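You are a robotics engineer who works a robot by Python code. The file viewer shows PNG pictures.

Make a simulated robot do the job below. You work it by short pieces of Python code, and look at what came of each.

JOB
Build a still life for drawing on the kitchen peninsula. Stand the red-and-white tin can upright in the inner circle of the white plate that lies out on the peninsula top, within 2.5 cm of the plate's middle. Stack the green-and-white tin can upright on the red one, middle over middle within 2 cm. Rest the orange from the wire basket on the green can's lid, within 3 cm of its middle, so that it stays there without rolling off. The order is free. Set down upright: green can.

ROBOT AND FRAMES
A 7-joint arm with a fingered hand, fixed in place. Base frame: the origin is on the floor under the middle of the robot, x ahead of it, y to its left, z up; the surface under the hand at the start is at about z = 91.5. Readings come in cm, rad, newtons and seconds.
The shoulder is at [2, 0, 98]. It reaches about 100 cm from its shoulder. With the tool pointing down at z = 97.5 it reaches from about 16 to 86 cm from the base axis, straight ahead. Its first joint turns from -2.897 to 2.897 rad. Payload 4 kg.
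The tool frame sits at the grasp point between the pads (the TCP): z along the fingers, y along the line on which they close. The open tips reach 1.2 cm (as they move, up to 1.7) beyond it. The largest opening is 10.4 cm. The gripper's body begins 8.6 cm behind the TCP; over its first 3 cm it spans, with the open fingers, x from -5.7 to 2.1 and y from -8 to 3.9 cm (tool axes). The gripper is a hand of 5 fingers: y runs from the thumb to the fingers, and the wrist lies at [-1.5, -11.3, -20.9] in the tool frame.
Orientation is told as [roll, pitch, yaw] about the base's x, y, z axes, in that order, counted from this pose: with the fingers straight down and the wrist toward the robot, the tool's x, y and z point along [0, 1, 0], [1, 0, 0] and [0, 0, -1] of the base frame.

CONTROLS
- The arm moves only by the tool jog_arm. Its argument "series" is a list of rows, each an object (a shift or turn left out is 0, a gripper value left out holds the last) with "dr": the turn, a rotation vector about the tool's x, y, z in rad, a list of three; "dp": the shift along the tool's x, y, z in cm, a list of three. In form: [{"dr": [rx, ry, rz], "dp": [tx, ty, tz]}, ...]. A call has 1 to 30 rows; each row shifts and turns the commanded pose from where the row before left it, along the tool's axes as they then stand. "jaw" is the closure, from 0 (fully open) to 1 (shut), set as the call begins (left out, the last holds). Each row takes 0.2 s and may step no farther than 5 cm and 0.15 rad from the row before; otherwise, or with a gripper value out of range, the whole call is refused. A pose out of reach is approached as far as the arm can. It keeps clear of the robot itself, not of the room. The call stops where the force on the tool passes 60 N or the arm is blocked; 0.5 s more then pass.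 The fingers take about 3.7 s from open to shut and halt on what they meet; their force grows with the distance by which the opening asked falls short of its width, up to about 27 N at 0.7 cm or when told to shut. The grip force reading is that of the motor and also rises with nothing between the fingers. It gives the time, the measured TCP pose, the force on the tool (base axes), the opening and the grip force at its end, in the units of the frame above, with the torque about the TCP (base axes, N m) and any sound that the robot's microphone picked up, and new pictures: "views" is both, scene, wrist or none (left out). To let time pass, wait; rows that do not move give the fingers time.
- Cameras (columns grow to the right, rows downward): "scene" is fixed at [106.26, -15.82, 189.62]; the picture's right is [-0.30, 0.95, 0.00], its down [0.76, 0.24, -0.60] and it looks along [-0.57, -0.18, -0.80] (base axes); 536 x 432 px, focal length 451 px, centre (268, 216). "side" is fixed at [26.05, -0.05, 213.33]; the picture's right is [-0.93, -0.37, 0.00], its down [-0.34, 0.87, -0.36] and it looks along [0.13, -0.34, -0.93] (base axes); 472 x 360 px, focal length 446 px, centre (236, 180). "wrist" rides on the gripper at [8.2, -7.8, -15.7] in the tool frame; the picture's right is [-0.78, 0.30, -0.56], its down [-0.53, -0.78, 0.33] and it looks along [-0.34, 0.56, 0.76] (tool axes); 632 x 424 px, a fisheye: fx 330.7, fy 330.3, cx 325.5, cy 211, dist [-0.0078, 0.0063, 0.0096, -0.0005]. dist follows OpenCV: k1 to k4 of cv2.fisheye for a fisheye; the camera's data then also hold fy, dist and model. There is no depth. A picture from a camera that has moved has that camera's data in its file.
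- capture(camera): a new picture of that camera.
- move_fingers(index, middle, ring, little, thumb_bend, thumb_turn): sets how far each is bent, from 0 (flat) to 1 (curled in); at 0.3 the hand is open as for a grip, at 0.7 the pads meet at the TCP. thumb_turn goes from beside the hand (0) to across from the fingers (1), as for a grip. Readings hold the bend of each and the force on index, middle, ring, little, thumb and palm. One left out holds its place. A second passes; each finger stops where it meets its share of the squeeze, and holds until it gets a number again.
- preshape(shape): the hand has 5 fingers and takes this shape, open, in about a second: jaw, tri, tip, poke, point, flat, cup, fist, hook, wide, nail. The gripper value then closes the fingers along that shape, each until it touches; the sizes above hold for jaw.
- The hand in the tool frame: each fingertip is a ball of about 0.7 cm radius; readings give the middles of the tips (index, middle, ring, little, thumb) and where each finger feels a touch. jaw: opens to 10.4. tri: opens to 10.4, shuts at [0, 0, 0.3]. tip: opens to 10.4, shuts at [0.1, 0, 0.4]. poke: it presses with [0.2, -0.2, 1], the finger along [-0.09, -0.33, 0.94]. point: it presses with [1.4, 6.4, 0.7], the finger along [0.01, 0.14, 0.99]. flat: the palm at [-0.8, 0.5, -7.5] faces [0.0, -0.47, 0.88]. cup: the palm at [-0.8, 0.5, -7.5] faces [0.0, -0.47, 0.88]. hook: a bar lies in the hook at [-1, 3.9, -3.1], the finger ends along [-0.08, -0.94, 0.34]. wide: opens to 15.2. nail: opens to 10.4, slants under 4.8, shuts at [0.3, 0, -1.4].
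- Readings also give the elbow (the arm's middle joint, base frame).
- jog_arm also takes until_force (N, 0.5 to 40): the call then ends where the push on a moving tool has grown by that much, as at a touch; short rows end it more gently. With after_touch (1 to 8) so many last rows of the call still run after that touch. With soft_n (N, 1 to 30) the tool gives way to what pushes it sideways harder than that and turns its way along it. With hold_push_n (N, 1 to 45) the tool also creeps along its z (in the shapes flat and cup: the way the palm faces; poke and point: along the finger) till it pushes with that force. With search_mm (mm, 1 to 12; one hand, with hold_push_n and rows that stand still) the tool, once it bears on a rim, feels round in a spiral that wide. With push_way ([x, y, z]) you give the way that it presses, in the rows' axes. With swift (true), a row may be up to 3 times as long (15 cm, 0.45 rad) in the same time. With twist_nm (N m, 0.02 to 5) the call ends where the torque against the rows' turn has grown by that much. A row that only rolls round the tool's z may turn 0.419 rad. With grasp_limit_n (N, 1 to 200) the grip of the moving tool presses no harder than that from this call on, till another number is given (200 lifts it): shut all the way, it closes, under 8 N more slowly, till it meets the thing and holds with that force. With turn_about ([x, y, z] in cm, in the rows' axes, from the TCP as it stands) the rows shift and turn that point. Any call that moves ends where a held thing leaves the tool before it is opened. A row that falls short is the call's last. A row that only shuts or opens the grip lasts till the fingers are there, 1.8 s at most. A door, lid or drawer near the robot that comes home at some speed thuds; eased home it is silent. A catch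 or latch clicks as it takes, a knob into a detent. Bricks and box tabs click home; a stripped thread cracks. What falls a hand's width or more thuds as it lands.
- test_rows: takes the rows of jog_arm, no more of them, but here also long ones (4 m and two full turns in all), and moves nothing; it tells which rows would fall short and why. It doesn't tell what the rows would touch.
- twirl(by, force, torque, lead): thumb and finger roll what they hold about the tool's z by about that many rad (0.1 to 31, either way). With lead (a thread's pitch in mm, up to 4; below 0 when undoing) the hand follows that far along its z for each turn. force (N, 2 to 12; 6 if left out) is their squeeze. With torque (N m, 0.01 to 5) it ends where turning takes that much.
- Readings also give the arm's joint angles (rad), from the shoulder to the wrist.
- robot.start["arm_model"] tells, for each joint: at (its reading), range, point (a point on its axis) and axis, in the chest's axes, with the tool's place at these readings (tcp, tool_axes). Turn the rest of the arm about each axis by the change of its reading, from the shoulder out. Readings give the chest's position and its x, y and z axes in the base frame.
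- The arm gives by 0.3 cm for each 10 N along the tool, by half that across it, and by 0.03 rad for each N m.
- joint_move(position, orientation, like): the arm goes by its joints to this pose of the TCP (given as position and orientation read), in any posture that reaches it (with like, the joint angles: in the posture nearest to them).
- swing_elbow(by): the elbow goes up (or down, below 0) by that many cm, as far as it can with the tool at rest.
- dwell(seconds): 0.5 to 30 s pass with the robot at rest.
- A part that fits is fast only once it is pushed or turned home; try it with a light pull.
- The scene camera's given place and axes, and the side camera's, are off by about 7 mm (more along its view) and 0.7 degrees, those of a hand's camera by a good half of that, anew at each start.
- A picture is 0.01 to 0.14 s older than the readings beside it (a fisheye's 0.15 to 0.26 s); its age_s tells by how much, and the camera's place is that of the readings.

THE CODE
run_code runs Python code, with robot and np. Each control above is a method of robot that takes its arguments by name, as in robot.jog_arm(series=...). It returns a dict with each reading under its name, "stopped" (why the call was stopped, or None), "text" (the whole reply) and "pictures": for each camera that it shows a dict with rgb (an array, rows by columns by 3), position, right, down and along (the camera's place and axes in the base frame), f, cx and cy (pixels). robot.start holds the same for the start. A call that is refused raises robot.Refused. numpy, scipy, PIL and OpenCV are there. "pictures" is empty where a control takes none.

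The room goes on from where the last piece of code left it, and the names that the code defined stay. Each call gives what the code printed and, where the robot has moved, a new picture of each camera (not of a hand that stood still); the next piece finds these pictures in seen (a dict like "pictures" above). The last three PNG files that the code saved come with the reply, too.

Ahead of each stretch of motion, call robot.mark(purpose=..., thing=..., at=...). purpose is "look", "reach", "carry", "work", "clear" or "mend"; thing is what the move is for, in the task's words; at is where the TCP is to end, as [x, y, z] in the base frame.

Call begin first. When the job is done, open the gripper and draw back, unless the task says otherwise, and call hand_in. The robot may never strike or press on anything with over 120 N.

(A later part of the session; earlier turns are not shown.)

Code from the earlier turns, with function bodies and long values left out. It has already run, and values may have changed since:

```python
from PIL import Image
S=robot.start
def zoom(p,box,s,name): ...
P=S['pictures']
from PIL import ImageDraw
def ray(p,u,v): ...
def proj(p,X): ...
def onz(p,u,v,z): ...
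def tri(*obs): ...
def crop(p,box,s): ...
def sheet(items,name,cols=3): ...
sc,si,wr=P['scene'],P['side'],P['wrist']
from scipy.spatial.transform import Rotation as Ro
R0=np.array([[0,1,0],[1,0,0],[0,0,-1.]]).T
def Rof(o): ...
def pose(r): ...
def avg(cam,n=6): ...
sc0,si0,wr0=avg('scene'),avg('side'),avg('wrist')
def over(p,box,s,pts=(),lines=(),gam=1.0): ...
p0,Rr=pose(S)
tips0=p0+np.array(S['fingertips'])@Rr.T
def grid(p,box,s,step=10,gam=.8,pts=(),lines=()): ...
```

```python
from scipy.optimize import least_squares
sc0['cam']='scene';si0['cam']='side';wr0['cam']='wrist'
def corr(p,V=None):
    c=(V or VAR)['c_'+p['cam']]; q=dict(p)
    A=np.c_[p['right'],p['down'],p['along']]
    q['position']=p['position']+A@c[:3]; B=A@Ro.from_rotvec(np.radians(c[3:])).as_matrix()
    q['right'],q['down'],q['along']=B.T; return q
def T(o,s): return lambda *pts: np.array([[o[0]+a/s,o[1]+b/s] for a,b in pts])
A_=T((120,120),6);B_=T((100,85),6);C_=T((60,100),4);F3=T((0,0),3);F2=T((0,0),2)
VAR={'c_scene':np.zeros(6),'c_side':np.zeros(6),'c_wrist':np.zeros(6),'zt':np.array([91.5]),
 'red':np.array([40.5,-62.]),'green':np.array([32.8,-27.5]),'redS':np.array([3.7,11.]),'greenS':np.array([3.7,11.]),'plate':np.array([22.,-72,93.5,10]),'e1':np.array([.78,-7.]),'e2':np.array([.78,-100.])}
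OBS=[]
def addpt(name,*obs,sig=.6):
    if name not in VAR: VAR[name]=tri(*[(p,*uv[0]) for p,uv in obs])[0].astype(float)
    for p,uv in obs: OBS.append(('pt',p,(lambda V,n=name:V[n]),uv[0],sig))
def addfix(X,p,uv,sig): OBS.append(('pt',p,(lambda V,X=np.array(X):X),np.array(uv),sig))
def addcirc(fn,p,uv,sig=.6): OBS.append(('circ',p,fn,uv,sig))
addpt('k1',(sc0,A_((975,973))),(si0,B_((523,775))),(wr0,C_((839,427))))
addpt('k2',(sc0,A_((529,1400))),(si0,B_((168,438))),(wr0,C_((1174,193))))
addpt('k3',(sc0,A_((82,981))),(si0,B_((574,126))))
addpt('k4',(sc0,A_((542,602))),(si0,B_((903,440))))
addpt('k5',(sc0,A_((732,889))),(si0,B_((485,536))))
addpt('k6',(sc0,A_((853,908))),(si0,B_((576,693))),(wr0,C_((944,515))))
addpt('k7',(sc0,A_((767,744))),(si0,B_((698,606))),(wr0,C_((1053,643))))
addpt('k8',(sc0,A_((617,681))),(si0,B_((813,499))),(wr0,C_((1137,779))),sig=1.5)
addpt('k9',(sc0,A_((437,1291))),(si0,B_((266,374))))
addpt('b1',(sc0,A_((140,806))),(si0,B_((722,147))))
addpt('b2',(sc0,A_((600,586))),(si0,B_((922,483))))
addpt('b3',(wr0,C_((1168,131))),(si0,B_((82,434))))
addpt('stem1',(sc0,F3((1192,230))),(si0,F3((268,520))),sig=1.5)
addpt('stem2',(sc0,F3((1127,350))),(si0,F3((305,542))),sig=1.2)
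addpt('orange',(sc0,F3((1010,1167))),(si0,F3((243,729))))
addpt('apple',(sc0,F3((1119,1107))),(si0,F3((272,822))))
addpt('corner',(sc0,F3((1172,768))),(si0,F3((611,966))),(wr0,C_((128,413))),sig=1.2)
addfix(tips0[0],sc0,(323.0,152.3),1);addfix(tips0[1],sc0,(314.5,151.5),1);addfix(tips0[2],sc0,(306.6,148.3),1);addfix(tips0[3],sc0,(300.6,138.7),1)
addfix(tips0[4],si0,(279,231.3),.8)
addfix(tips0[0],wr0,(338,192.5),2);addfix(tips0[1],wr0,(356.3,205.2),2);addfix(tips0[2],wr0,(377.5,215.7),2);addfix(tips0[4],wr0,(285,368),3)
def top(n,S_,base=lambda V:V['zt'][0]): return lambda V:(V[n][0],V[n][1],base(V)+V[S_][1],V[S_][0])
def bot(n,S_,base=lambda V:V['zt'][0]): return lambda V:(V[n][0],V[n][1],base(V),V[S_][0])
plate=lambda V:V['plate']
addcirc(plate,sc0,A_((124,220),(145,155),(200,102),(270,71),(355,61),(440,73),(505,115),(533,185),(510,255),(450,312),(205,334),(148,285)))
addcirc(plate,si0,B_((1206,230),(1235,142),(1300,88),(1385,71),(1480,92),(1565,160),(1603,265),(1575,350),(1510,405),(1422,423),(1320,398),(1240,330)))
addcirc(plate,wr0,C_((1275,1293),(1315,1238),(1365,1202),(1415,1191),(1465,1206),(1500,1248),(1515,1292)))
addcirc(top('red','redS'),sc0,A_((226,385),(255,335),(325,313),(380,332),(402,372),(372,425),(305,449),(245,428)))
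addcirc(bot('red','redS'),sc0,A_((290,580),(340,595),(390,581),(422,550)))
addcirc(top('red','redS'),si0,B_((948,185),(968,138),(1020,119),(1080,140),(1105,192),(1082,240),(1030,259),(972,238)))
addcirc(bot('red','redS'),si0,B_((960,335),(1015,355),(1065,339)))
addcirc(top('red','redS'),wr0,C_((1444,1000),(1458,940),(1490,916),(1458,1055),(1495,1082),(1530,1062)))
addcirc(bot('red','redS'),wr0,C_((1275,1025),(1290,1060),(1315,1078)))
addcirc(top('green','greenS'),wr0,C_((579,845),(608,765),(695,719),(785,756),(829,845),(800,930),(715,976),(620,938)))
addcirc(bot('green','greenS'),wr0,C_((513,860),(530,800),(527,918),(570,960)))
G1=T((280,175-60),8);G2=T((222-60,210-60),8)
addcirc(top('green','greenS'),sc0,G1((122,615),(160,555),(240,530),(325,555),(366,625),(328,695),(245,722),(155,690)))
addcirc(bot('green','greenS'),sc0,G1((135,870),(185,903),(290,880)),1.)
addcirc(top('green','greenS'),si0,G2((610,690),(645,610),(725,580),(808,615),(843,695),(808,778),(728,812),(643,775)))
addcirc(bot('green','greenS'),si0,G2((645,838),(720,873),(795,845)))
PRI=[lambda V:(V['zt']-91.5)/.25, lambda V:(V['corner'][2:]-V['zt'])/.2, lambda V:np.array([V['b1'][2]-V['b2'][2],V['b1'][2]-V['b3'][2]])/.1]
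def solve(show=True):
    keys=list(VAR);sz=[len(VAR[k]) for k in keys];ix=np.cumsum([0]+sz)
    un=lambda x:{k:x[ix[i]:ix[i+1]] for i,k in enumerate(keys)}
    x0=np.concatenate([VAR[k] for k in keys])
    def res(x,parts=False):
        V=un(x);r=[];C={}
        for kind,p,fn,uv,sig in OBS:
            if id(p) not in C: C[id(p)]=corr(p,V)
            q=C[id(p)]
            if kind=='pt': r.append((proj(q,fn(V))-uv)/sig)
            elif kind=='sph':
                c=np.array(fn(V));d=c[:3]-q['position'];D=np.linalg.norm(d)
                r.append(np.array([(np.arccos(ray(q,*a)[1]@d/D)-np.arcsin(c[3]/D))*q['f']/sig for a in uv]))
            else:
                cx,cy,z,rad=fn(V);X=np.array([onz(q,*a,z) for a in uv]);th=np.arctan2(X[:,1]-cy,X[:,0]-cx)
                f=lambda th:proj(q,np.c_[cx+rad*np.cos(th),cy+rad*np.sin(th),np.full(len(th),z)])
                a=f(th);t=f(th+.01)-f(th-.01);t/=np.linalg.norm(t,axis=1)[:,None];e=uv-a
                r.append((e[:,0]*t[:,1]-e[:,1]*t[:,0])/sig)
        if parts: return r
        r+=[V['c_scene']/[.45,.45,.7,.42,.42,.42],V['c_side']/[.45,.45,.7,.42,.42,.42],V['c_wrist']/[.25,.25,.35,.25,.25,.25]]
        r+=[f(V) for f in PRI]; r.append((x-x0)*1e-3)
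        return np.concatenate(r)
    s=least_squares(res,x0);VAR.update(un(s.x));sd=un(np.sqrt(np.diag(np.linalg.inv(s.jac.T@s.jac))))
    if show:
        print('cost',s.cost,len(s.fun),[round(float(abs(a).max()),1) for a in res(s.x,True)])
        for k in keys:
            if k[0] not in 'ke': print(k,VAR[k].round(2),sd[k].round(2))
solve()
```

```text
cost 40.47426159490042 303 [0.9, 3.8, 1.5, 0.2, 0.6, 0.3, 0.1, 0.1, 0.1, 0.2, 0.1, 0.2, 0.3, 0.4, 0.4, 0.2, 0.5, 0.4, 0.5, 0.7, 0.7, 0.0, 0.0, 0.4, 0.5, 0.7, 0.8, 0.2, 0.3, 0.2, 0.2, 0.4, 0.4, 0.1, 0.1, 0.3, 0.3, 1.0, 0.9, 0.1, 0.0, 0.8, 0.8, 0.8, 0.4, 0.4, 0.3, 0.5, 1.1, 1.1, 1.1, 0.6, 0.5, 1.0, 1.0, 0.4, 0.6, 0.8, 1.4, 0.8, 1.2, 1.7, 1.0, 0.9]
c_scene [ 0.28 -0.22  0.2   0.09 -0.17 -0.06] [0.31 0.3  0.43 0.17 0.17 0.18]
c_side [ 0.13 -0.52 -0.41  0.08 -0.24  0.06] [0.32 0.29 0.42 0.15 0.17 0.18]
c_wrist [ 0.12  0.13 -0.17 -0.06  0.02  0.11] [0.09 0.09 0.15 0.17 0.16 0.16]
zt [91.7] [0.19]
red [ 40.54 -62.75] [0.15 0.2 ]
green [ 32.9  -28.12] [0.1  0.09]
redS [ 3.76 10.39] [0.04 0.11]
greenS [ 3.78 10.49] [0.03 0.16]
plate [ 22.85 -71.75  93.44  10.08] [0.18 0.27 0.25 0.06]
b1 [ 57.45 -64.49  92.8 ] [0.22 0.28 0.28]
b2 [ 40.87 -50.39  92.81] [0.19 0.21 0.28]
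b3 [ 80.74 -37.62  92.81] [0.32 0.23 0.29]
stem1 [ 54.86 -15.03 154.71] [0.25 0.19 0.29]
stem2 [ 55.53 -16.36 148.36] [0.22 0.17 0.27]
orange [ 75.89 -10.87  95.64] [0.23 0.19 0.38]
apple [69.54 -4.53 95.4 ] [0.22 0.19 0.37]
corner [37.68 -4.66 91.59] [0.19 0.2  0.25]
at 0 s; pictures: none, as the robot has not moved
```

```python
from scipy.interpolate import PchipInterpolator, CubicSpline
from scipy.spatial.transform import Slerp
AM=S['arm_model'];CH=np.array([0,0,98.05]);Q0=np.array(AM['at']);AP=np.array(AM['point'])+CH;AX=np.array(AM['axis']);AX/=np.linalg.norm(AX,axis=1)[:,None];QR=np.array(AM['range'])
def fk(q):
    R=np.eye(3);t=np.zeros(3);pts=[]
    for i in range(7):
        pts.append(R@AP[i]+t);Ri=Ro.from_rotvec(AX[i]*(q[i]-Q0[i])).as_matrix()
        t=t+R@(AP[i]-Ri@AP[i]);R=R@Ri
    return R@(np.array(AM['tcp'])+CH)+t,R@np.array(AM['tool_axes']).T,np.array(pts)
def Ry(yaw,tx=0,ty=0):  # yaw about the vertical, then leans about tool x, y (deg)
    return Ro.from_euler('z',yaw,degrees=True).as_matrix()@R0@Ro.from_rotvec(np.radians([tx,ty,0])).as_matrix()
def rows_of(poses):
    out=[]
    for (a,A),(b,B) in zip(poses[:-1],poses[1:]):
        out.append({'dp':(A.T@(b-a)).round(4).tolist(),'dr':Ro.from_matrix(A.T@B).as_rotvec().round(5).tolist()})
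    return out
def path(start,wps,v=4.0,w=.11,n=None,ramp=3):
    W=[start]+[(np.array(p,float),R) for p,R in wps]
    d=[max(np.linalg.norm(b[0]-a[0])/v,Ro.from_matrix(a[1].T@b[1]).magnitude()/w,1e-3) for a,b in zip(W[:-1],W[1:])]
    s=np.r_[0,np.cumsum(d)];f=PchipInterpolator(s,np.array([a[0] for a in W]));g=Slerp(s,Ro.from_matrix([a[1] for a in W]))
    ss=np.linspace(0,s[-1],400);Pp=f(ss);Rr=g(ss)
    dl=np.maximum(np.linalg.norm(np.diff(Pp,axis=0),axis=1)/v,(Rr[:-1].inv()*Rr[1:]).magnitude()/w);L=np.r_[0,np.cumsum(dl)]
    def prof(n):
        i=np.arange(n);return np.minimum(1,np.minimum((i+.7)/ramp,(n-i-.3)/ramp))
    if n is None:
        n=1
        while prof(n).sum()<L[-1]: n+=1
    u=np.r_[0,np.cumsum(prof(n))];u=np.clip(np.interp(u/u[-1]*L[-1],L,ss),0,s[-1])
    return [(f(a),g(a).as_matrix()) for a in u]
last=S
def go(wps,v=4.0,w=.11,n=None,ramp=3,extra=0,**kw):
    global last
    rows=rows_of(path(pose(last),wps,v,w,n,ramp))+[{}]*extra
    last=robot.jog_arm(series=rows,**kw);print(len(rows),'rows');print(last['text']);return last
def test(wps): 
    print(robot.test_rows(series=rows_of([pose(last)]+[(np.array(p,float),R) for p,R in wps]))['text'])
Rred=Ry(-60);off=np.array([-.8,0,0])
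gred=np.r_[VAR['red'],99.6]-Rred@off
Rpl=Ry(-72);gpl=np.r_[VAR['plate'][:2],100.2]-Rpl@off
print(gred,gpl)
test([(gred+[0,0,8],Rred),(gred,Rred),(gred+[0,0,6],Rred),(gpl+[0,0,6],Rpl),(gpl,Rpl),(gpl+[0,0,14],Rpl)])
```

```text
[ 41.23733873 -62.35314112  99.6       ] [ 23.61373564 -71.50705117 100.2       ]
every row is in reach
fingertips at the last pose, as now bent (base frame): [[26.0, -76.8, 113.9], [24.5, -77.4, 113.8], [22.8, -77.9, 114.2], [21.4, -78.2, 116.1], [21.9, -65.8, 113.9]]
at 0 s; pictures: scene, wrist, side
```

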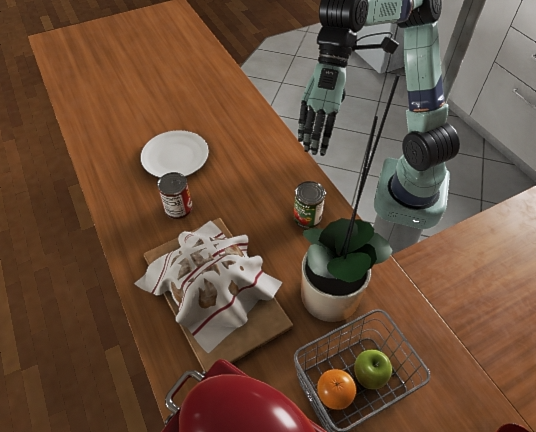

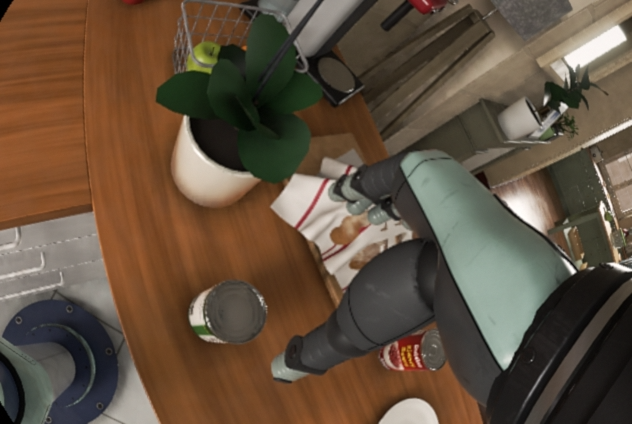

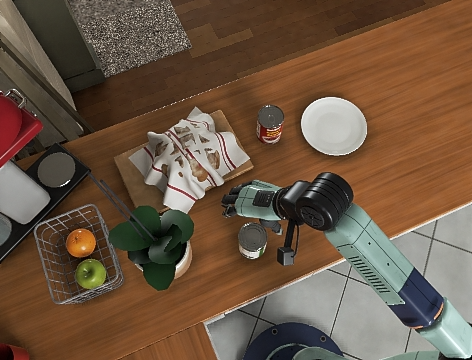

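```python
robot.mark(purpose='reach',thing='red-and-white tin can',at=gred.round(1).tolist())
go([(gred+[-1.2,5,12.5],Ry(-54)),(gred+[0,0,6.5],Rred)])
def snap():
    o=[]
    for c in ('scene','side','wrist'):
        p=avg(c,4);p['cam']=c;o.append(p)
    return o
def circ(c,n=40):
    th=np.linspace(0,2*np.pi,n);return np.c_[c[0]+c[3]*np.cos(th),c[1]+c[3]*np.sin(th),np.full(n,c[2])]
def tipsof(r):
    p,R=pose(r);return p+np.array(r['fingertips'])@R.T
sc1,si1,wr1=snap();r1=last;tips1=tipsof(last)
L=[circ(f(VAR)) for f in (top('red','redS'),bot('red','redS'),plate)]
grid(corr(wr1),(150,100,550,424),4,20,pts=tips1,lines=L).save('a.png')
sheet([grid(corr(sc1),(125,105,235,225),7,pts=tips1,lines=L),grid(corr(si1),(225,60,335,180),7,pts=tips1,lines=L)],'b.png')
print(fk(last['joint angles']))
```

```text
14 rows
t: 3.4
position: [41.47, -62.48, 106.14]
orientation: [0.001, -0.002, -1.047]
ft_force: [1.0, -0.9, -0.2]
moment: [-0.06, 0.0, 0.01]
opening: 10.35
grasp_force: 0.1
shape: jaw
bend: [0.3, 0.3, 0.3, 0.3, 0.3, 0.97]
finger forces: [0.1, 0.0, 0.0, 0.0, 0.0, 0.1]
fingertips: [[0.57, 5.81, 0.33], [-1.02, 5.96, 0.41], [-2.79, 5.88, -0.07], [-4.25, 5.82, -1.88], [-0.07, -5.91, 0.16]]
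joint angles: [-1.721, -0.841, -2.178, 0.88, -0.878, 1.052, 0.363]
elbow: [6.17, -28.04, 123.27]
joints allow a turn about the tool's z of: [1.222, -1.047]
chest position: [-0.04, -0.03, 98.05]
chest axes: [[1.0, 0.0, 0.0], [0.0, 1.0, 0.0], [0.0, 0.0, 1.0]]
(array([ 41.45187498, -62.37712141, 106.19410829]), array([[ 0.86543814,  0.50100161,  0.00382488],
       [ 0.50101208, -0.86543865, -0.00239944],
       [ 0.00210716,  0.00399252, -0.99999111]]), array([[  2.        ,   0.        ,  79.05      ],
       [  2.        ,   0.        ,  98.05      ],
       [  3.26990081,  -8.40051618, 105.64583964],
       [  6.24328805, -28.00059743, 123.37665134],
       [ 15.24397453, -36.08593586, 124.56322   ],
       [ 34.3854833 , -53.25795347, 127.07061972],
       [ 36.5218879 , -56.9263917 , 121.49213996]]))
at 3 s; pictures: scene, wrist, side, a.png, b.png
```

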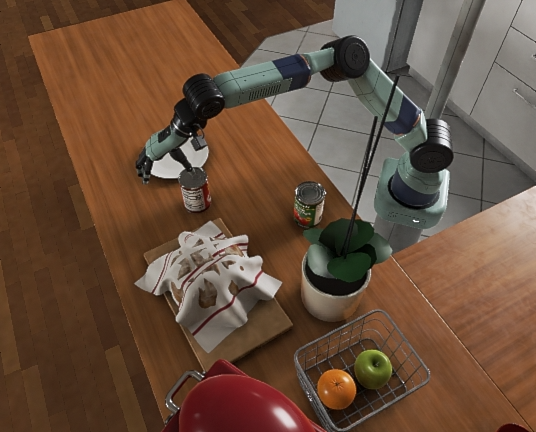

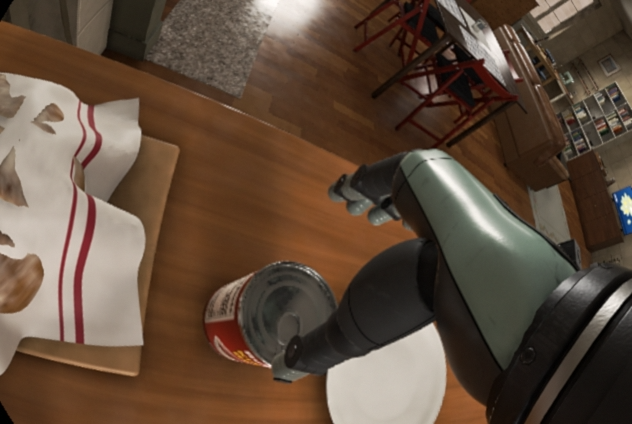

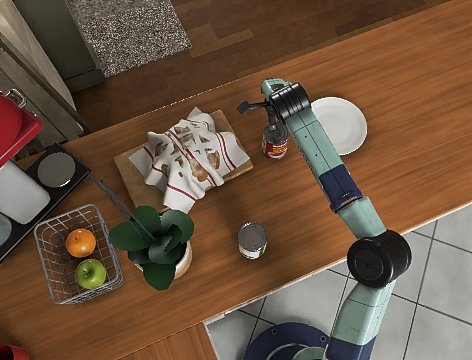

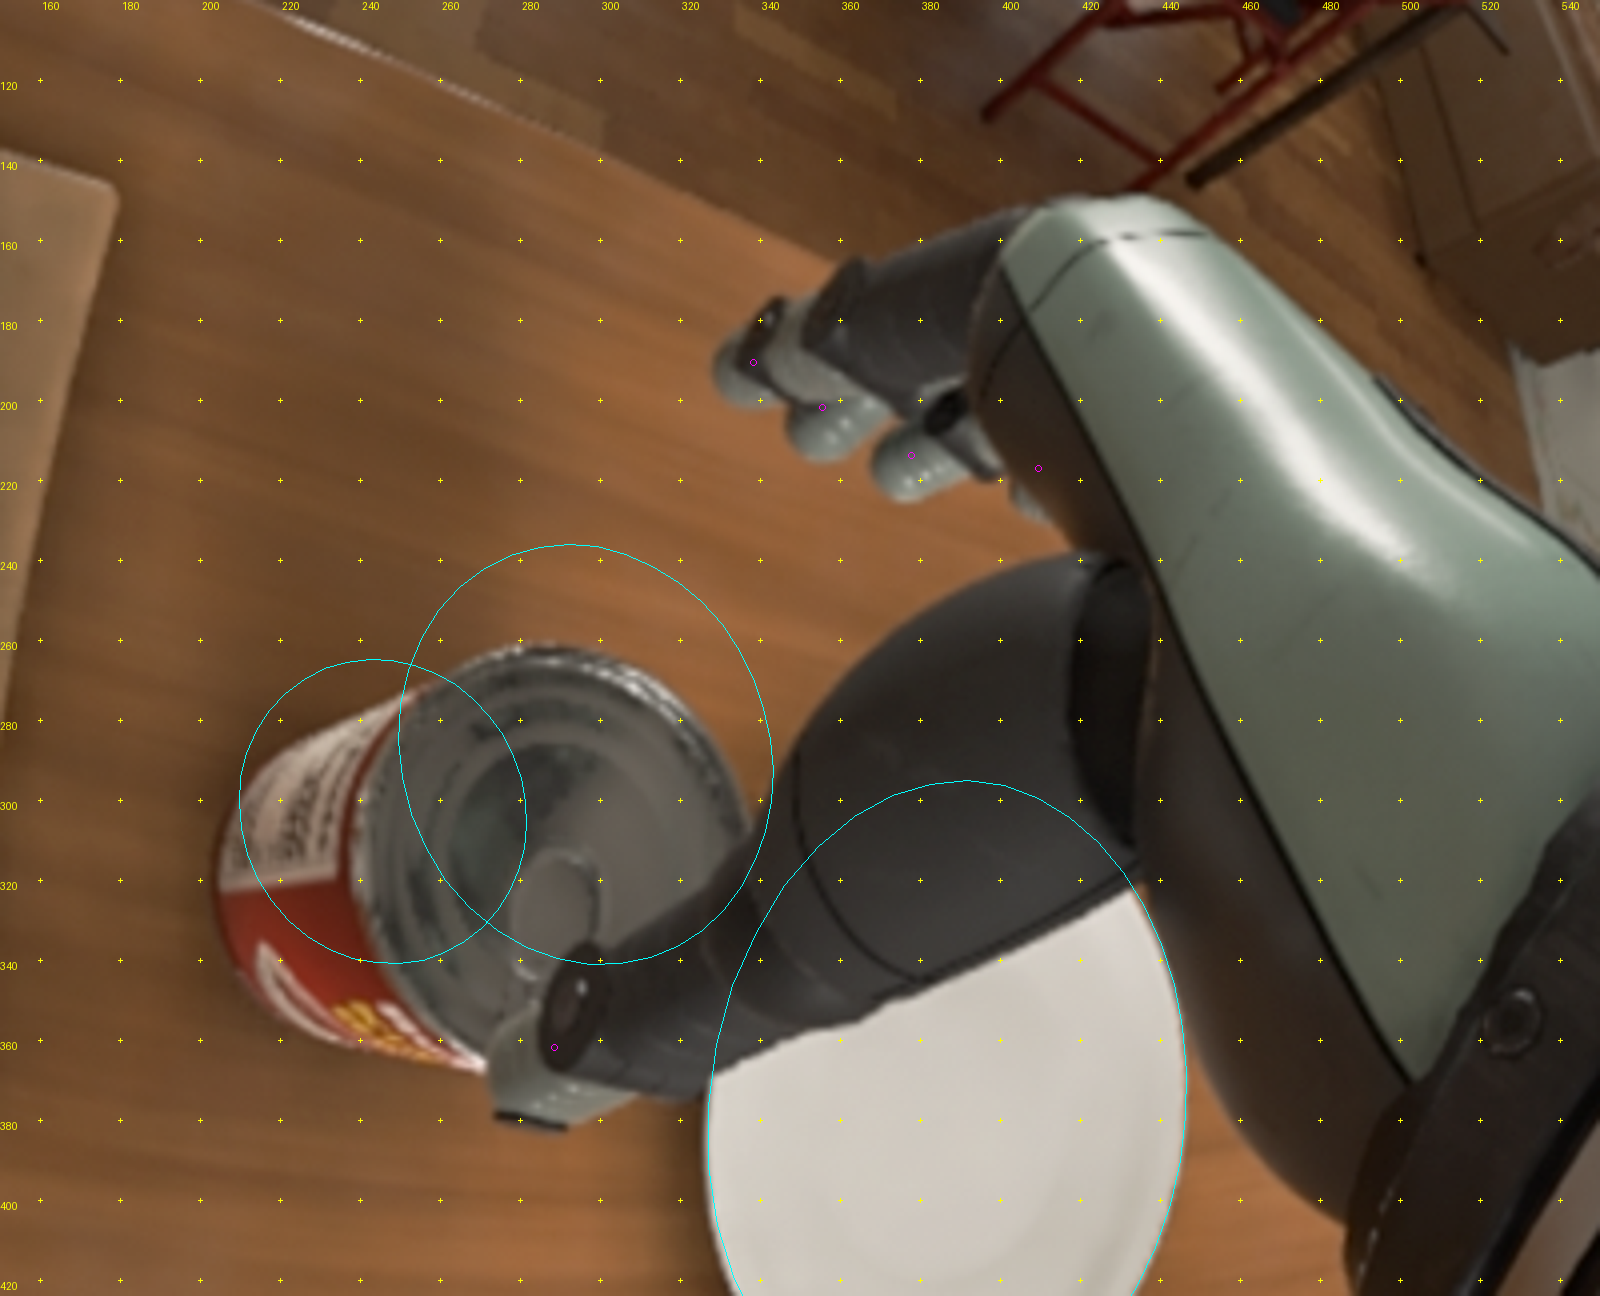

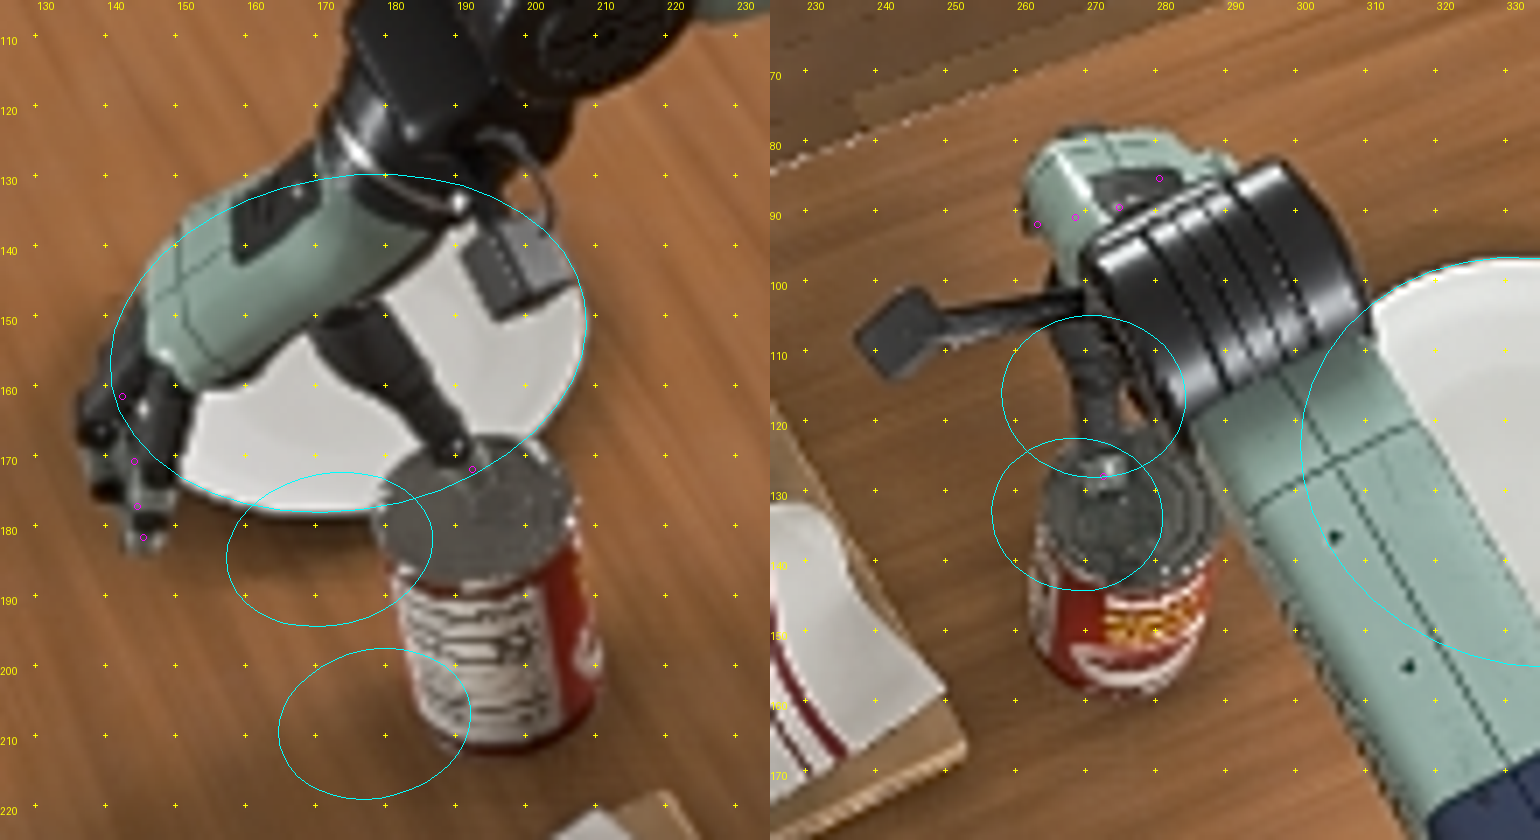

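```python
for c in ('scene','side','wrist'):
    r=robot.capture(camera=c);print(r['text'][:300], r['pictures'][c]['age_s'],r['pictures'][c]['position'])
sc2,si2,wr2=snap()
grid(corr(wr2),(150,100,550,424),4,20,pts=tips1,lines=L).save('a.png')
sheet([grid(corr(sc2),(125,105,235,225),7,pts=tips1,lines=L),grid(corr(si2),(225,60,335,180),7,pts=tips1,lines=L)],'b.png')
print(onz(corr(sc1),125+474/7,105+508/7,102.1),onz(corr(si1),225+(1132-770)/7,60+515/7,102.1),onz(corr(wr1),287,316,102.1))
```

```text
taken 0.075 [106.26 -15.82 189.62]
taken 0.082 [ 2.6050e+01 -5.0000e-02  2.1333e+02]
taken 0.2 [ 44.56 -51.45 121.88]
[ 37.11743006 -58.48607144 102.1       ] [ 37.2519375  -58.19415383 102.1       ] [ 39.54748133 -60.68813879 102.1       ]
at 3 s; pictures: a.png, b.png
```

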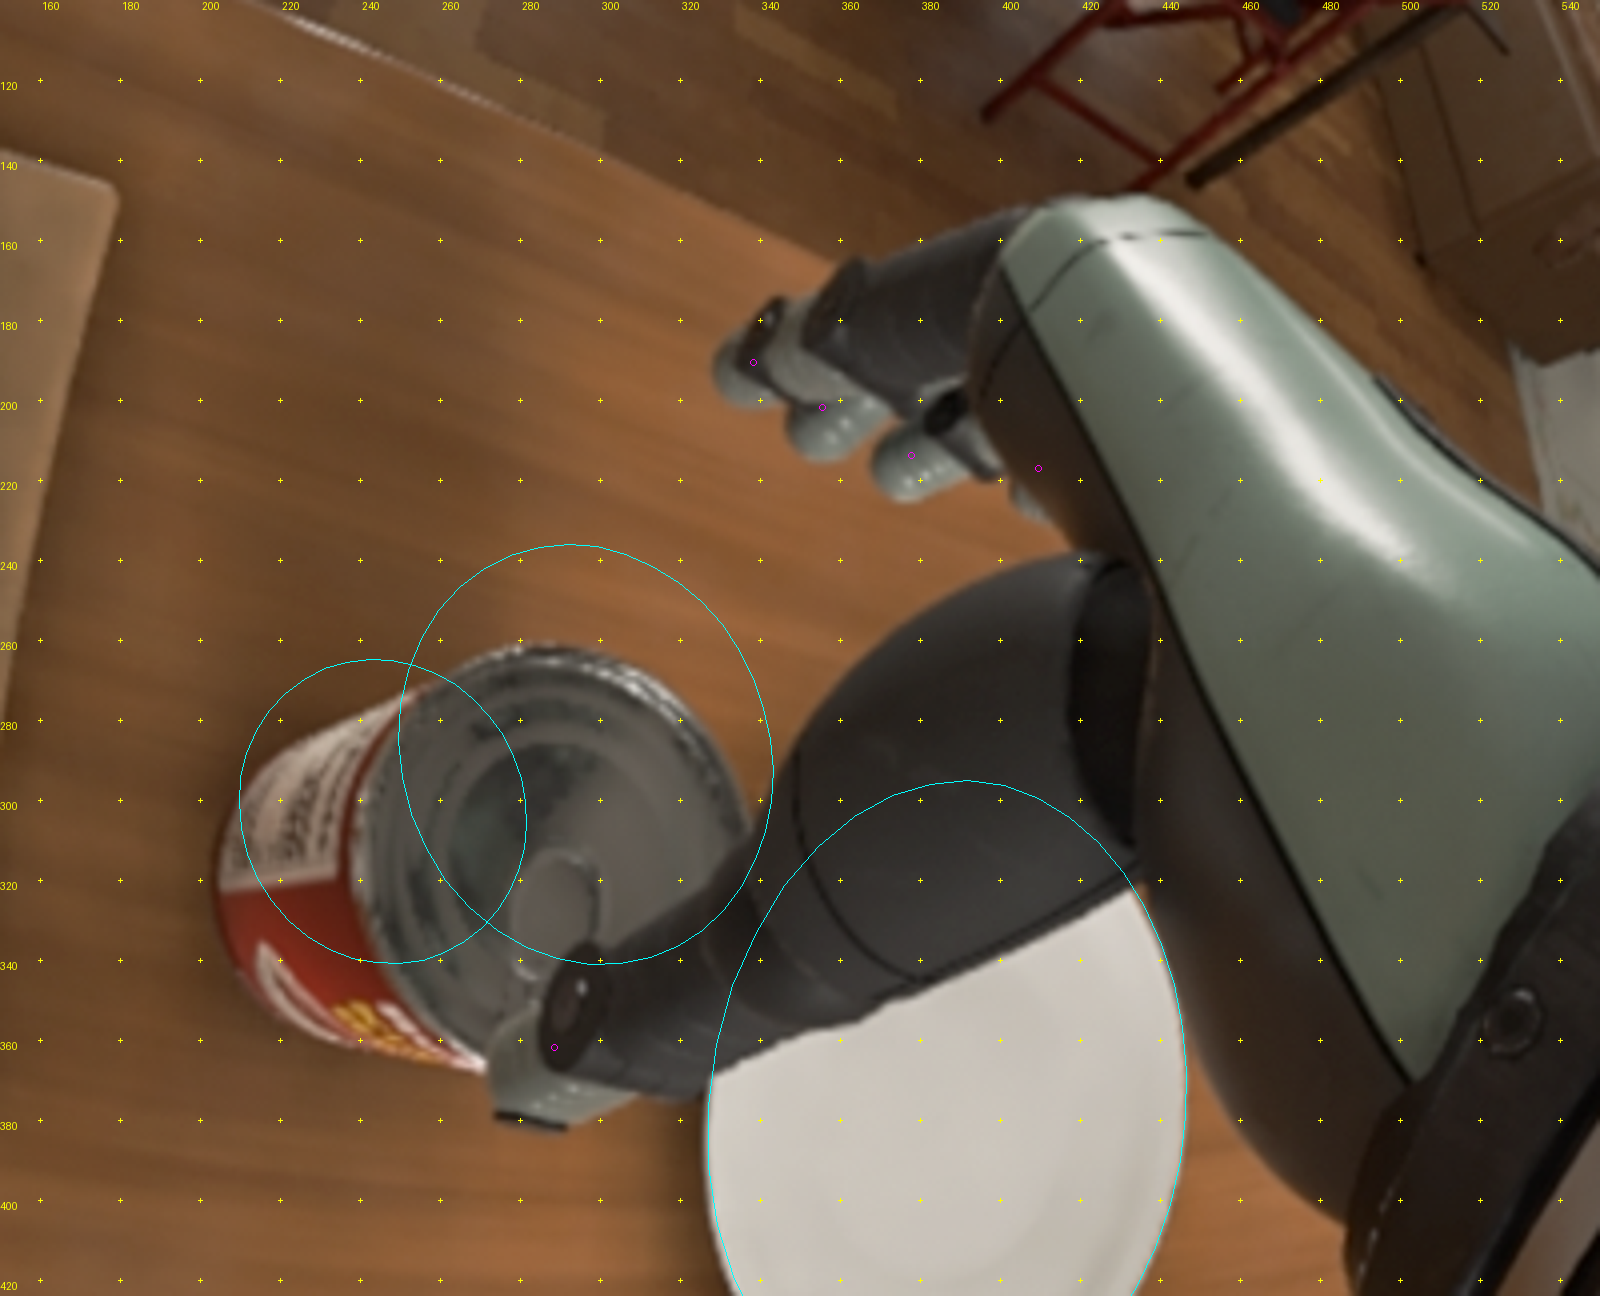

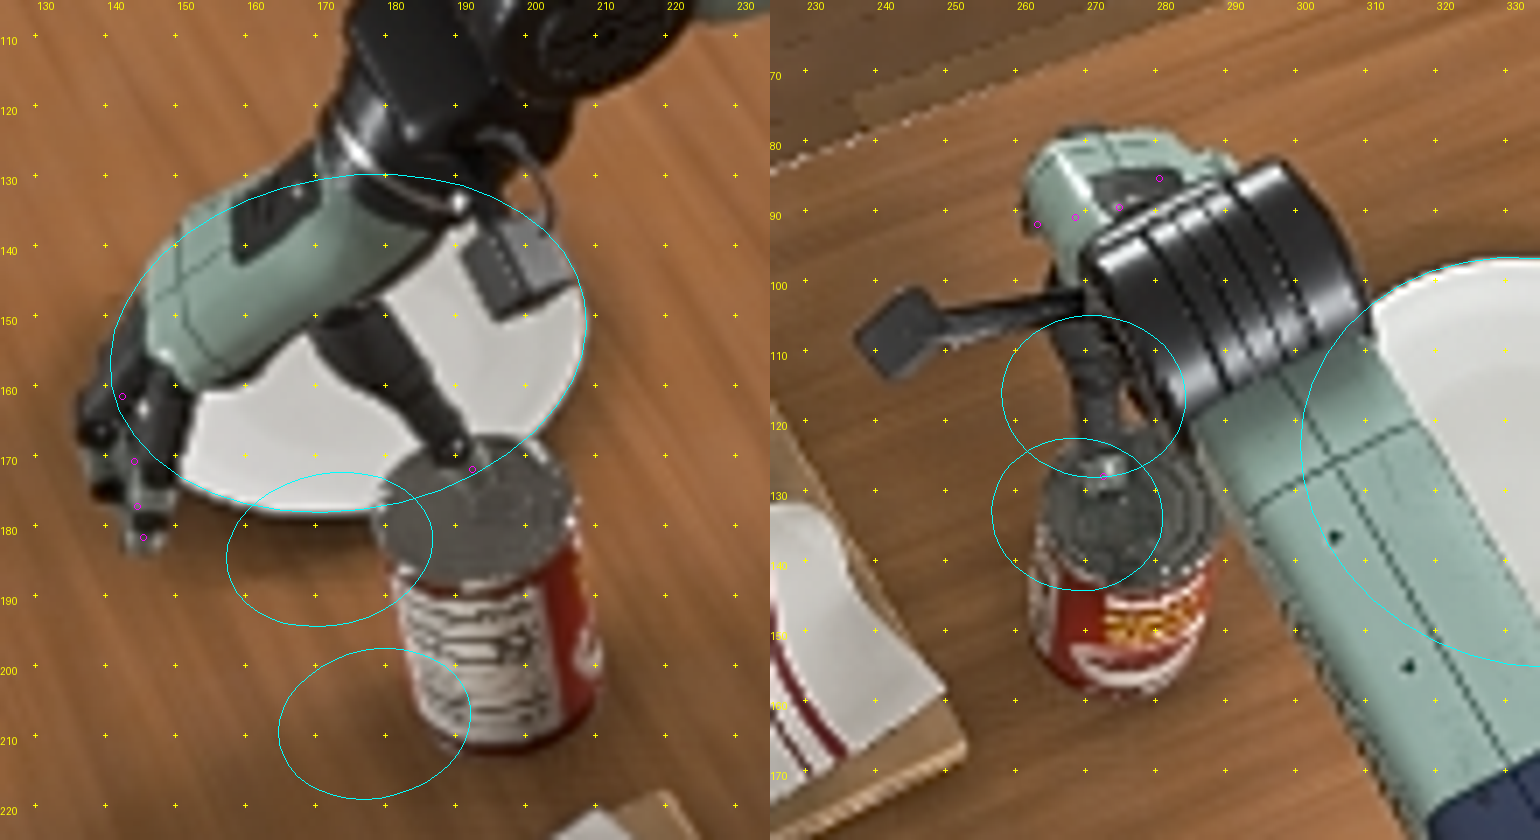

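```python
last=robot.dwell(seconds=0.7);print(last['text'])
sc2,si2,wr2=snap();tips2=tipsof(last)
grid(corr(wr2),(100,100,500,424),4,20,pts=tips2,lines=L[2:]).save('a.png')
sheet([grid(corr(sc2),(125,105,235,225),7,pts=tips2,lines=L[2:]),grid(corr(si2),(225,60,335,180),7,pts=tips2,lines=L[2:])],'b.png')
```

```text
t: 4.0
position: [41.47, -62.48, 106.13]
orientation: [0.001, -0.002, -1.047]
ft_force: [-1.3, -0.6, -0.6]
mean force: [0.23, 0.03, 0.06]
moment: [0.02, -0.02, 0.02]
opening: 10.35
grasp_force: 0.0
shape: jaw
bend: [0.3, 0.3, 0.3, 0.3, 0.3, 0.97]
finger forces: [0.0, 0.1, 0.0, 0.0, 0.1, 0.0]
fingertips: [[0.57, 5.81, 0.33], [-1.02, 5.96, 0.41], [-2.79, 5.88, -0.07], [-4.25, 5.82, -1.88], [-0.07, -5.91, 0.16]]
joint angles: [-1.721, -0.84, -2.18, 0.881, -0.878, 1.051, 0.365]
elbow: [6.19, -28.06, 123.38]
chest position: [-0.04, -0.03, 98.05]
chest axes: [[1.0, 0.0, 0.0], [0.0, 1.0, 0.0], [0.0, 0.0, 1.0]]
at 4 s; pictures: scene, wrist, side, a.png, b.png
```

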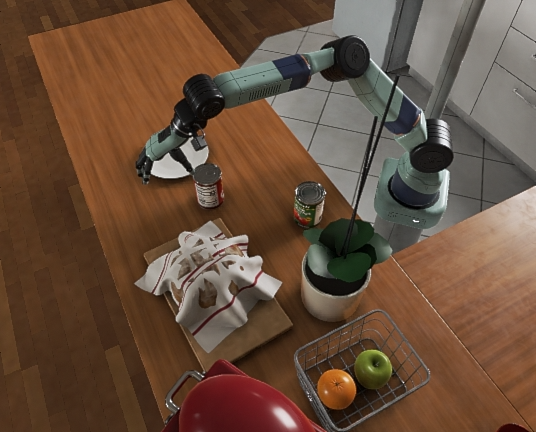

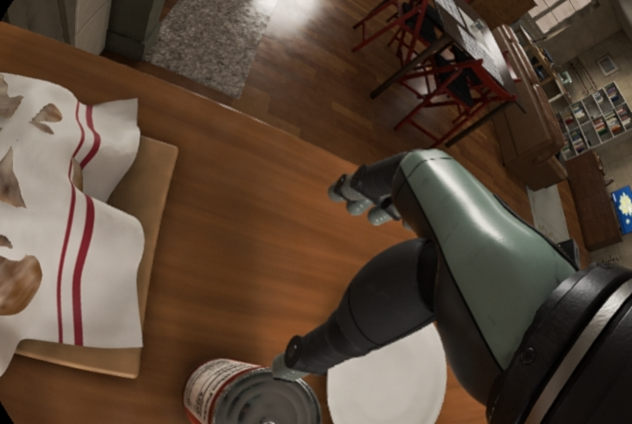

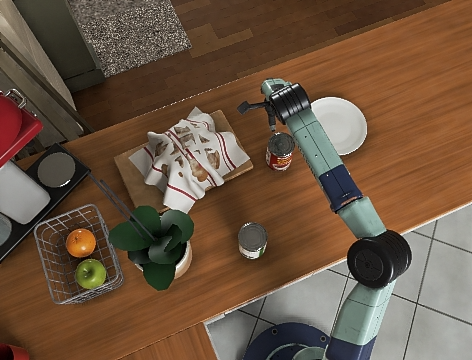

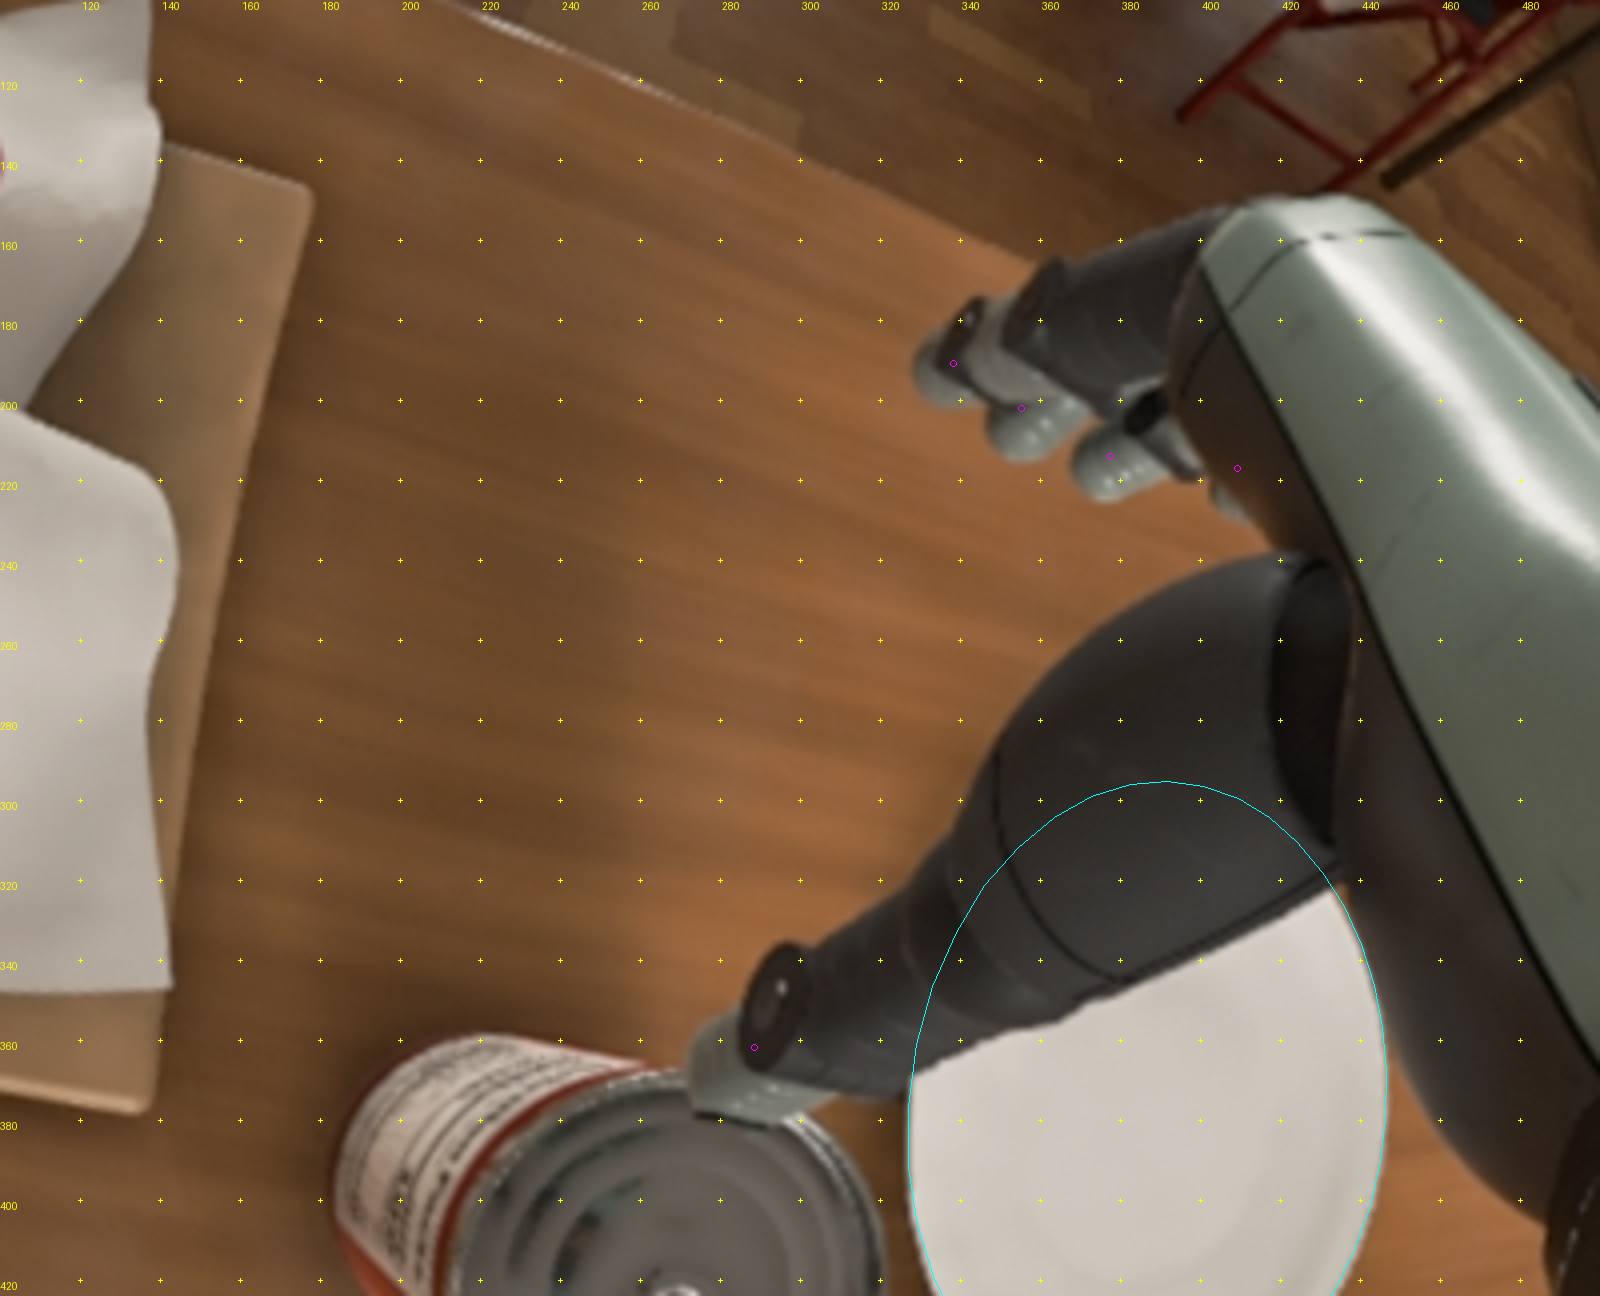

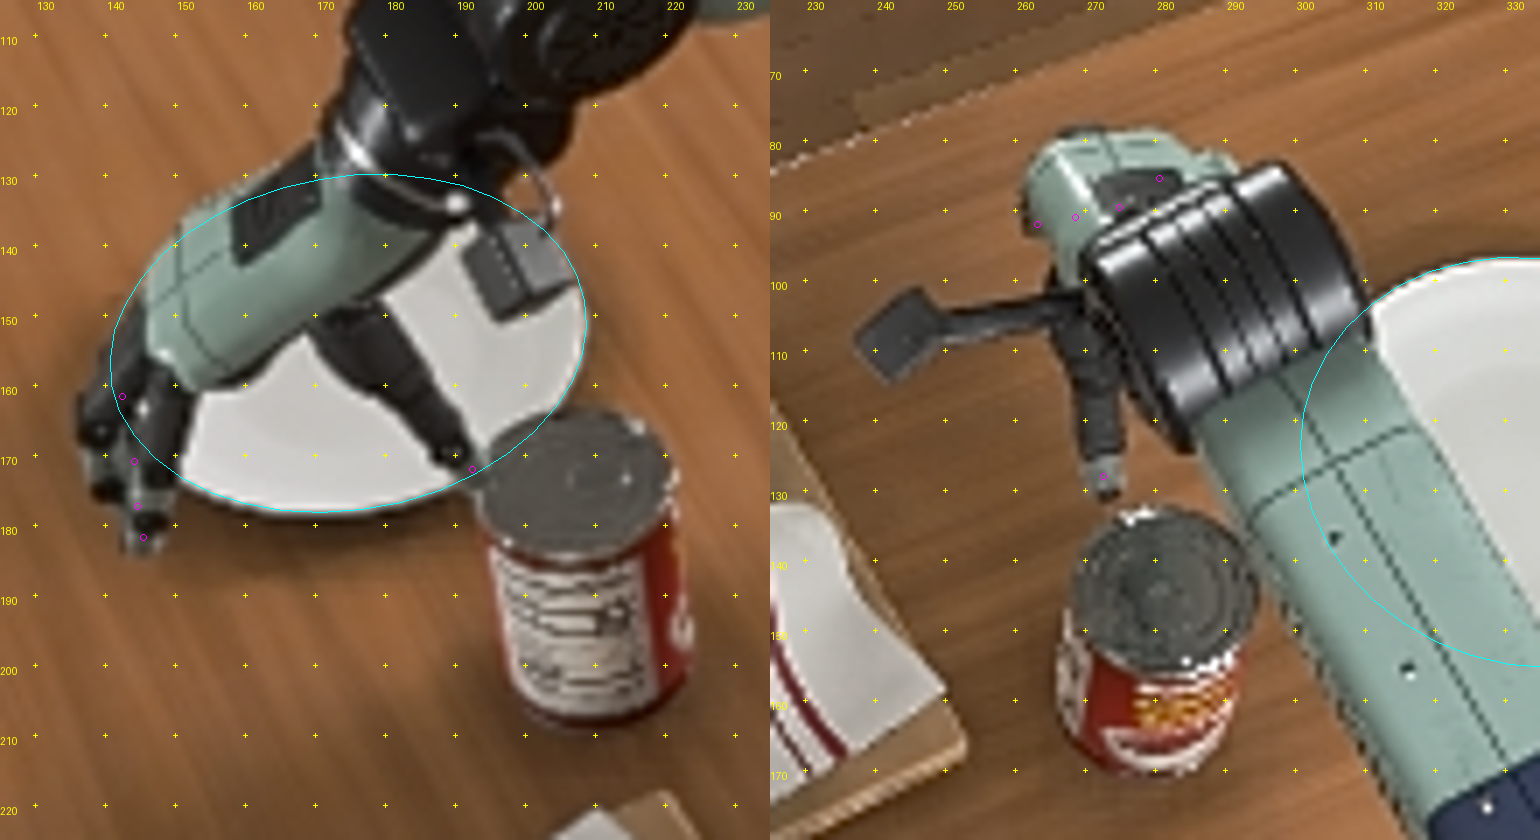

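```python
W2=T((100,100),4);A2=T((125,105),7);B2=T((225-110,60),7)
VAR['red2']=np.array([35.,-55.5])
print(onz(corr(sc2),*A2((577,482))[0],102.1),onz(corr(si2),*B2((1165,590))[0],102.1),onz(corr(wr2),267,420,102.1))
addcirc(top('red2','redS'),wr2,W2((447,1260),(465,1185),(520,1120),(590,1080),(660,1066),(835,1140),(872,1200),(886,1270)),1.)
addcirc(bot('red2','redS'),wr2,W2((333,1190),(350,1120),(400,1062),(470,1034)),1.)
addcirc(top('red2','redS'),sc2,A2((474,490),(505,435),(585,408),(650,428),(679,478),(648,530),(572,557),(500,535)))
addcirc(bot('red2','redS'),sc2,A2((530,715),(590,731),(660,710)))
addcirc(top('red2','redS'),si2,B2((1070,587),(1098,528),(1160,506),(1230,530),(1259,592),(1232,651),(1168,674),(1098,648)))
addcirc(bot('red2','redS'),si2,B2((1085,760),(1148,783),(1205,763)))
addcirc(plate,wr2,W2((910,1085),(908,1150),(918,1220),(944,1292),(1340,895),(1370,965),(1388,1080),(1375,1190),(1338,1290)),.8)
addpt('k4',(wr2,W2((173,988))),sig=1.);addpt('k3',(wr2,W2((151,-8))),sig=1.5)
addpt('b1',(wr2,W2((316,187))),sig=1.5);addpt('b2',(wr2,W2((152,1112))),sig=1.5)
addfix(tips2[4],si2,B2((1104,478))[0],.7);addfix(tips2[0],sc2,A2((143,537))[0],.7)
solve()
```

```text
[ 34.74523509 -55.34559554 102.1       ] [ 34.90250239 -55.53383499 102.1       ] [ 34.95733791 -55.17763    102.1       ]
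cost 61.1447205643551 360 [1.0, 3.7, 1.5, 0.1, 0.6, 0.4, 0.2, 0.1, 0.7, 0.5, 0.1, 0.2, 0.3, 0.4, 0.5, 0.2, 0.6, 0.5, 0.5, 0.7, 0.7, 0.0, 0.1, 0.8, 0.5, 0.1, 1.3, 0.2, 0.2, 0.1, 0.1, 0.4, 0.5, 0.0, 0.0, 0.2, 0.3, 1.0, 1.0, 0.2, 0.1, 0.8, 0.7, 0.7, 0.7, 0.4, 0.3, 0.4, 1.0, 1.1, 1.3, 0.6, 0.5, 1.0, 0.8, 0.4, 0.9, 1.3, 1.4, 0.8, 1.1, 1.7, 1.2, 0.8, 2.5, 1.7, 0.8, 0.9, 1.5, 0.5, 1.5, 0.4, 0.3, 0.5, 0.7, 0.9, 0.6]
c_scene [ 0.27 -0.2   0.44  0.12 -0.13 -0.08] [0.28 0.27 0.28 0.15 0.14 0.14]
c_side [ 0.09 -0.45 -0.21  0.08 -0.22  0.12] [0.29 0.28 0.28 0.13 0.14 0.14]
c_wrist [ 0.17  0.11 -0.1  -0.1  -0.03  0.25] [0.07 0.08 0.12 0.11 0.12 0.13]
zt [91.83] [0.14]
red [ 40.49 -62.62] [0.07 0.09]
green [ 32.91 -28.07] [0.07 0.07]
redS [ 3.77 10.3 ] [0.02 0.09]
greenS [ 3.77 10.44] [0.02 0.14]
plate [ 22.8  -71.7   93.41  10.07] [0.09 0.12 0.17 0.04]
b1 [ 57.35 -64.42  92.85] [0.13 0.16 0.21]
b2 [ 40.79 -50.22  92.88] [0.11 0.12 0.21]
b3 [ 80.61 -37.63  92.86] [0.25 0.19 0.22]
stem1 [ 54.82 -15.05 154.61] [0.24 0.18 0.26]
stem2 [ 55.49 -16.37 148.28] [0.21 0.16 0.25]
orange [ 75.8  -10.89  95.73] [0.18 0.16 0.35]
apple [69.46 -4.56 95.5 ] [0.19 0.16 0.35]
corner [37.71 -4.68 91.73] [0.18 0.18 0.22]
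red2 [ 34.79 -55.3 ] [0.06 0.07]
at 4 s; pictures: none, as the robot has not moved
```

```python
gred=np.r_[VAR['red2'],99.5]-Rred@off
robot.mark(purpose='reach',thing='red-and-white tin can',at=gred.round(1).tolist())
go([(gred+[0.3,-0.4,6.2],Rred),(gred+[0,0,4.2],Rred),(gred,Rred)],v=2.2,ramp=2)
def show(L=(),wb=(130,80,480,424),sb=(125,85,255,225),ib=(240,50,370,190),pts=None):
    global scN,siN,wrN
    scN,siN,wrN=snap();t=tipsof(last) if pts is None else pts
    grid(corr(wrN),wb,4,20,pts=t,lines=L).save('a.png')
    sheet([grid(corr(scN),sb,6,pts=t,lines=L),grid(corr(siN),ib,6,pts=t,lines=L)],'b.png')
show([circ(top('red2','redS')(VAR))])
```

```text
9 rows
t: 6.3
position: [35.37, -54.7, 99.53]
orientation: [0.002, 0.002, -1.048]
ft_force: [-0.1, -0.5, 0.9]
moment: [-0.02, 0.0, 0.02]
opening: 10.35
grasp_force: 0.0
shape: jaw
bend: [0.3, 0.3, 0.3, 0.3, 0.3, 0.97]
finger forces: [0.0, 0.0, 0.0, 0.0, 0.0, 0.1]
fingertips: [[0.57, 5.81, 0.33], [-1.02, 5.96, 0.41], [-2.79, 5.88, -0.07], [-4.25, 5.82, -1.88], [-0.07, -5.91, 0.16]]
joint angles: [-1.447, -0.648, -2.133, 1.431, -0.871, 0.778, 0.543]
elbow: [-0.8, -22.75, 128.53]
joints allow a turn about the tool's z of: [1.92, -1.92]
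chest position: [-0.04, -0.03, 98.05]
chest axes: [[1.0, 0.0, 0.0], [0.0, 1.0, 0.0], [0.0, 0.0, 1.0]]
at 6 s; pictures: scene, wrist, side, a.png, b.png
```

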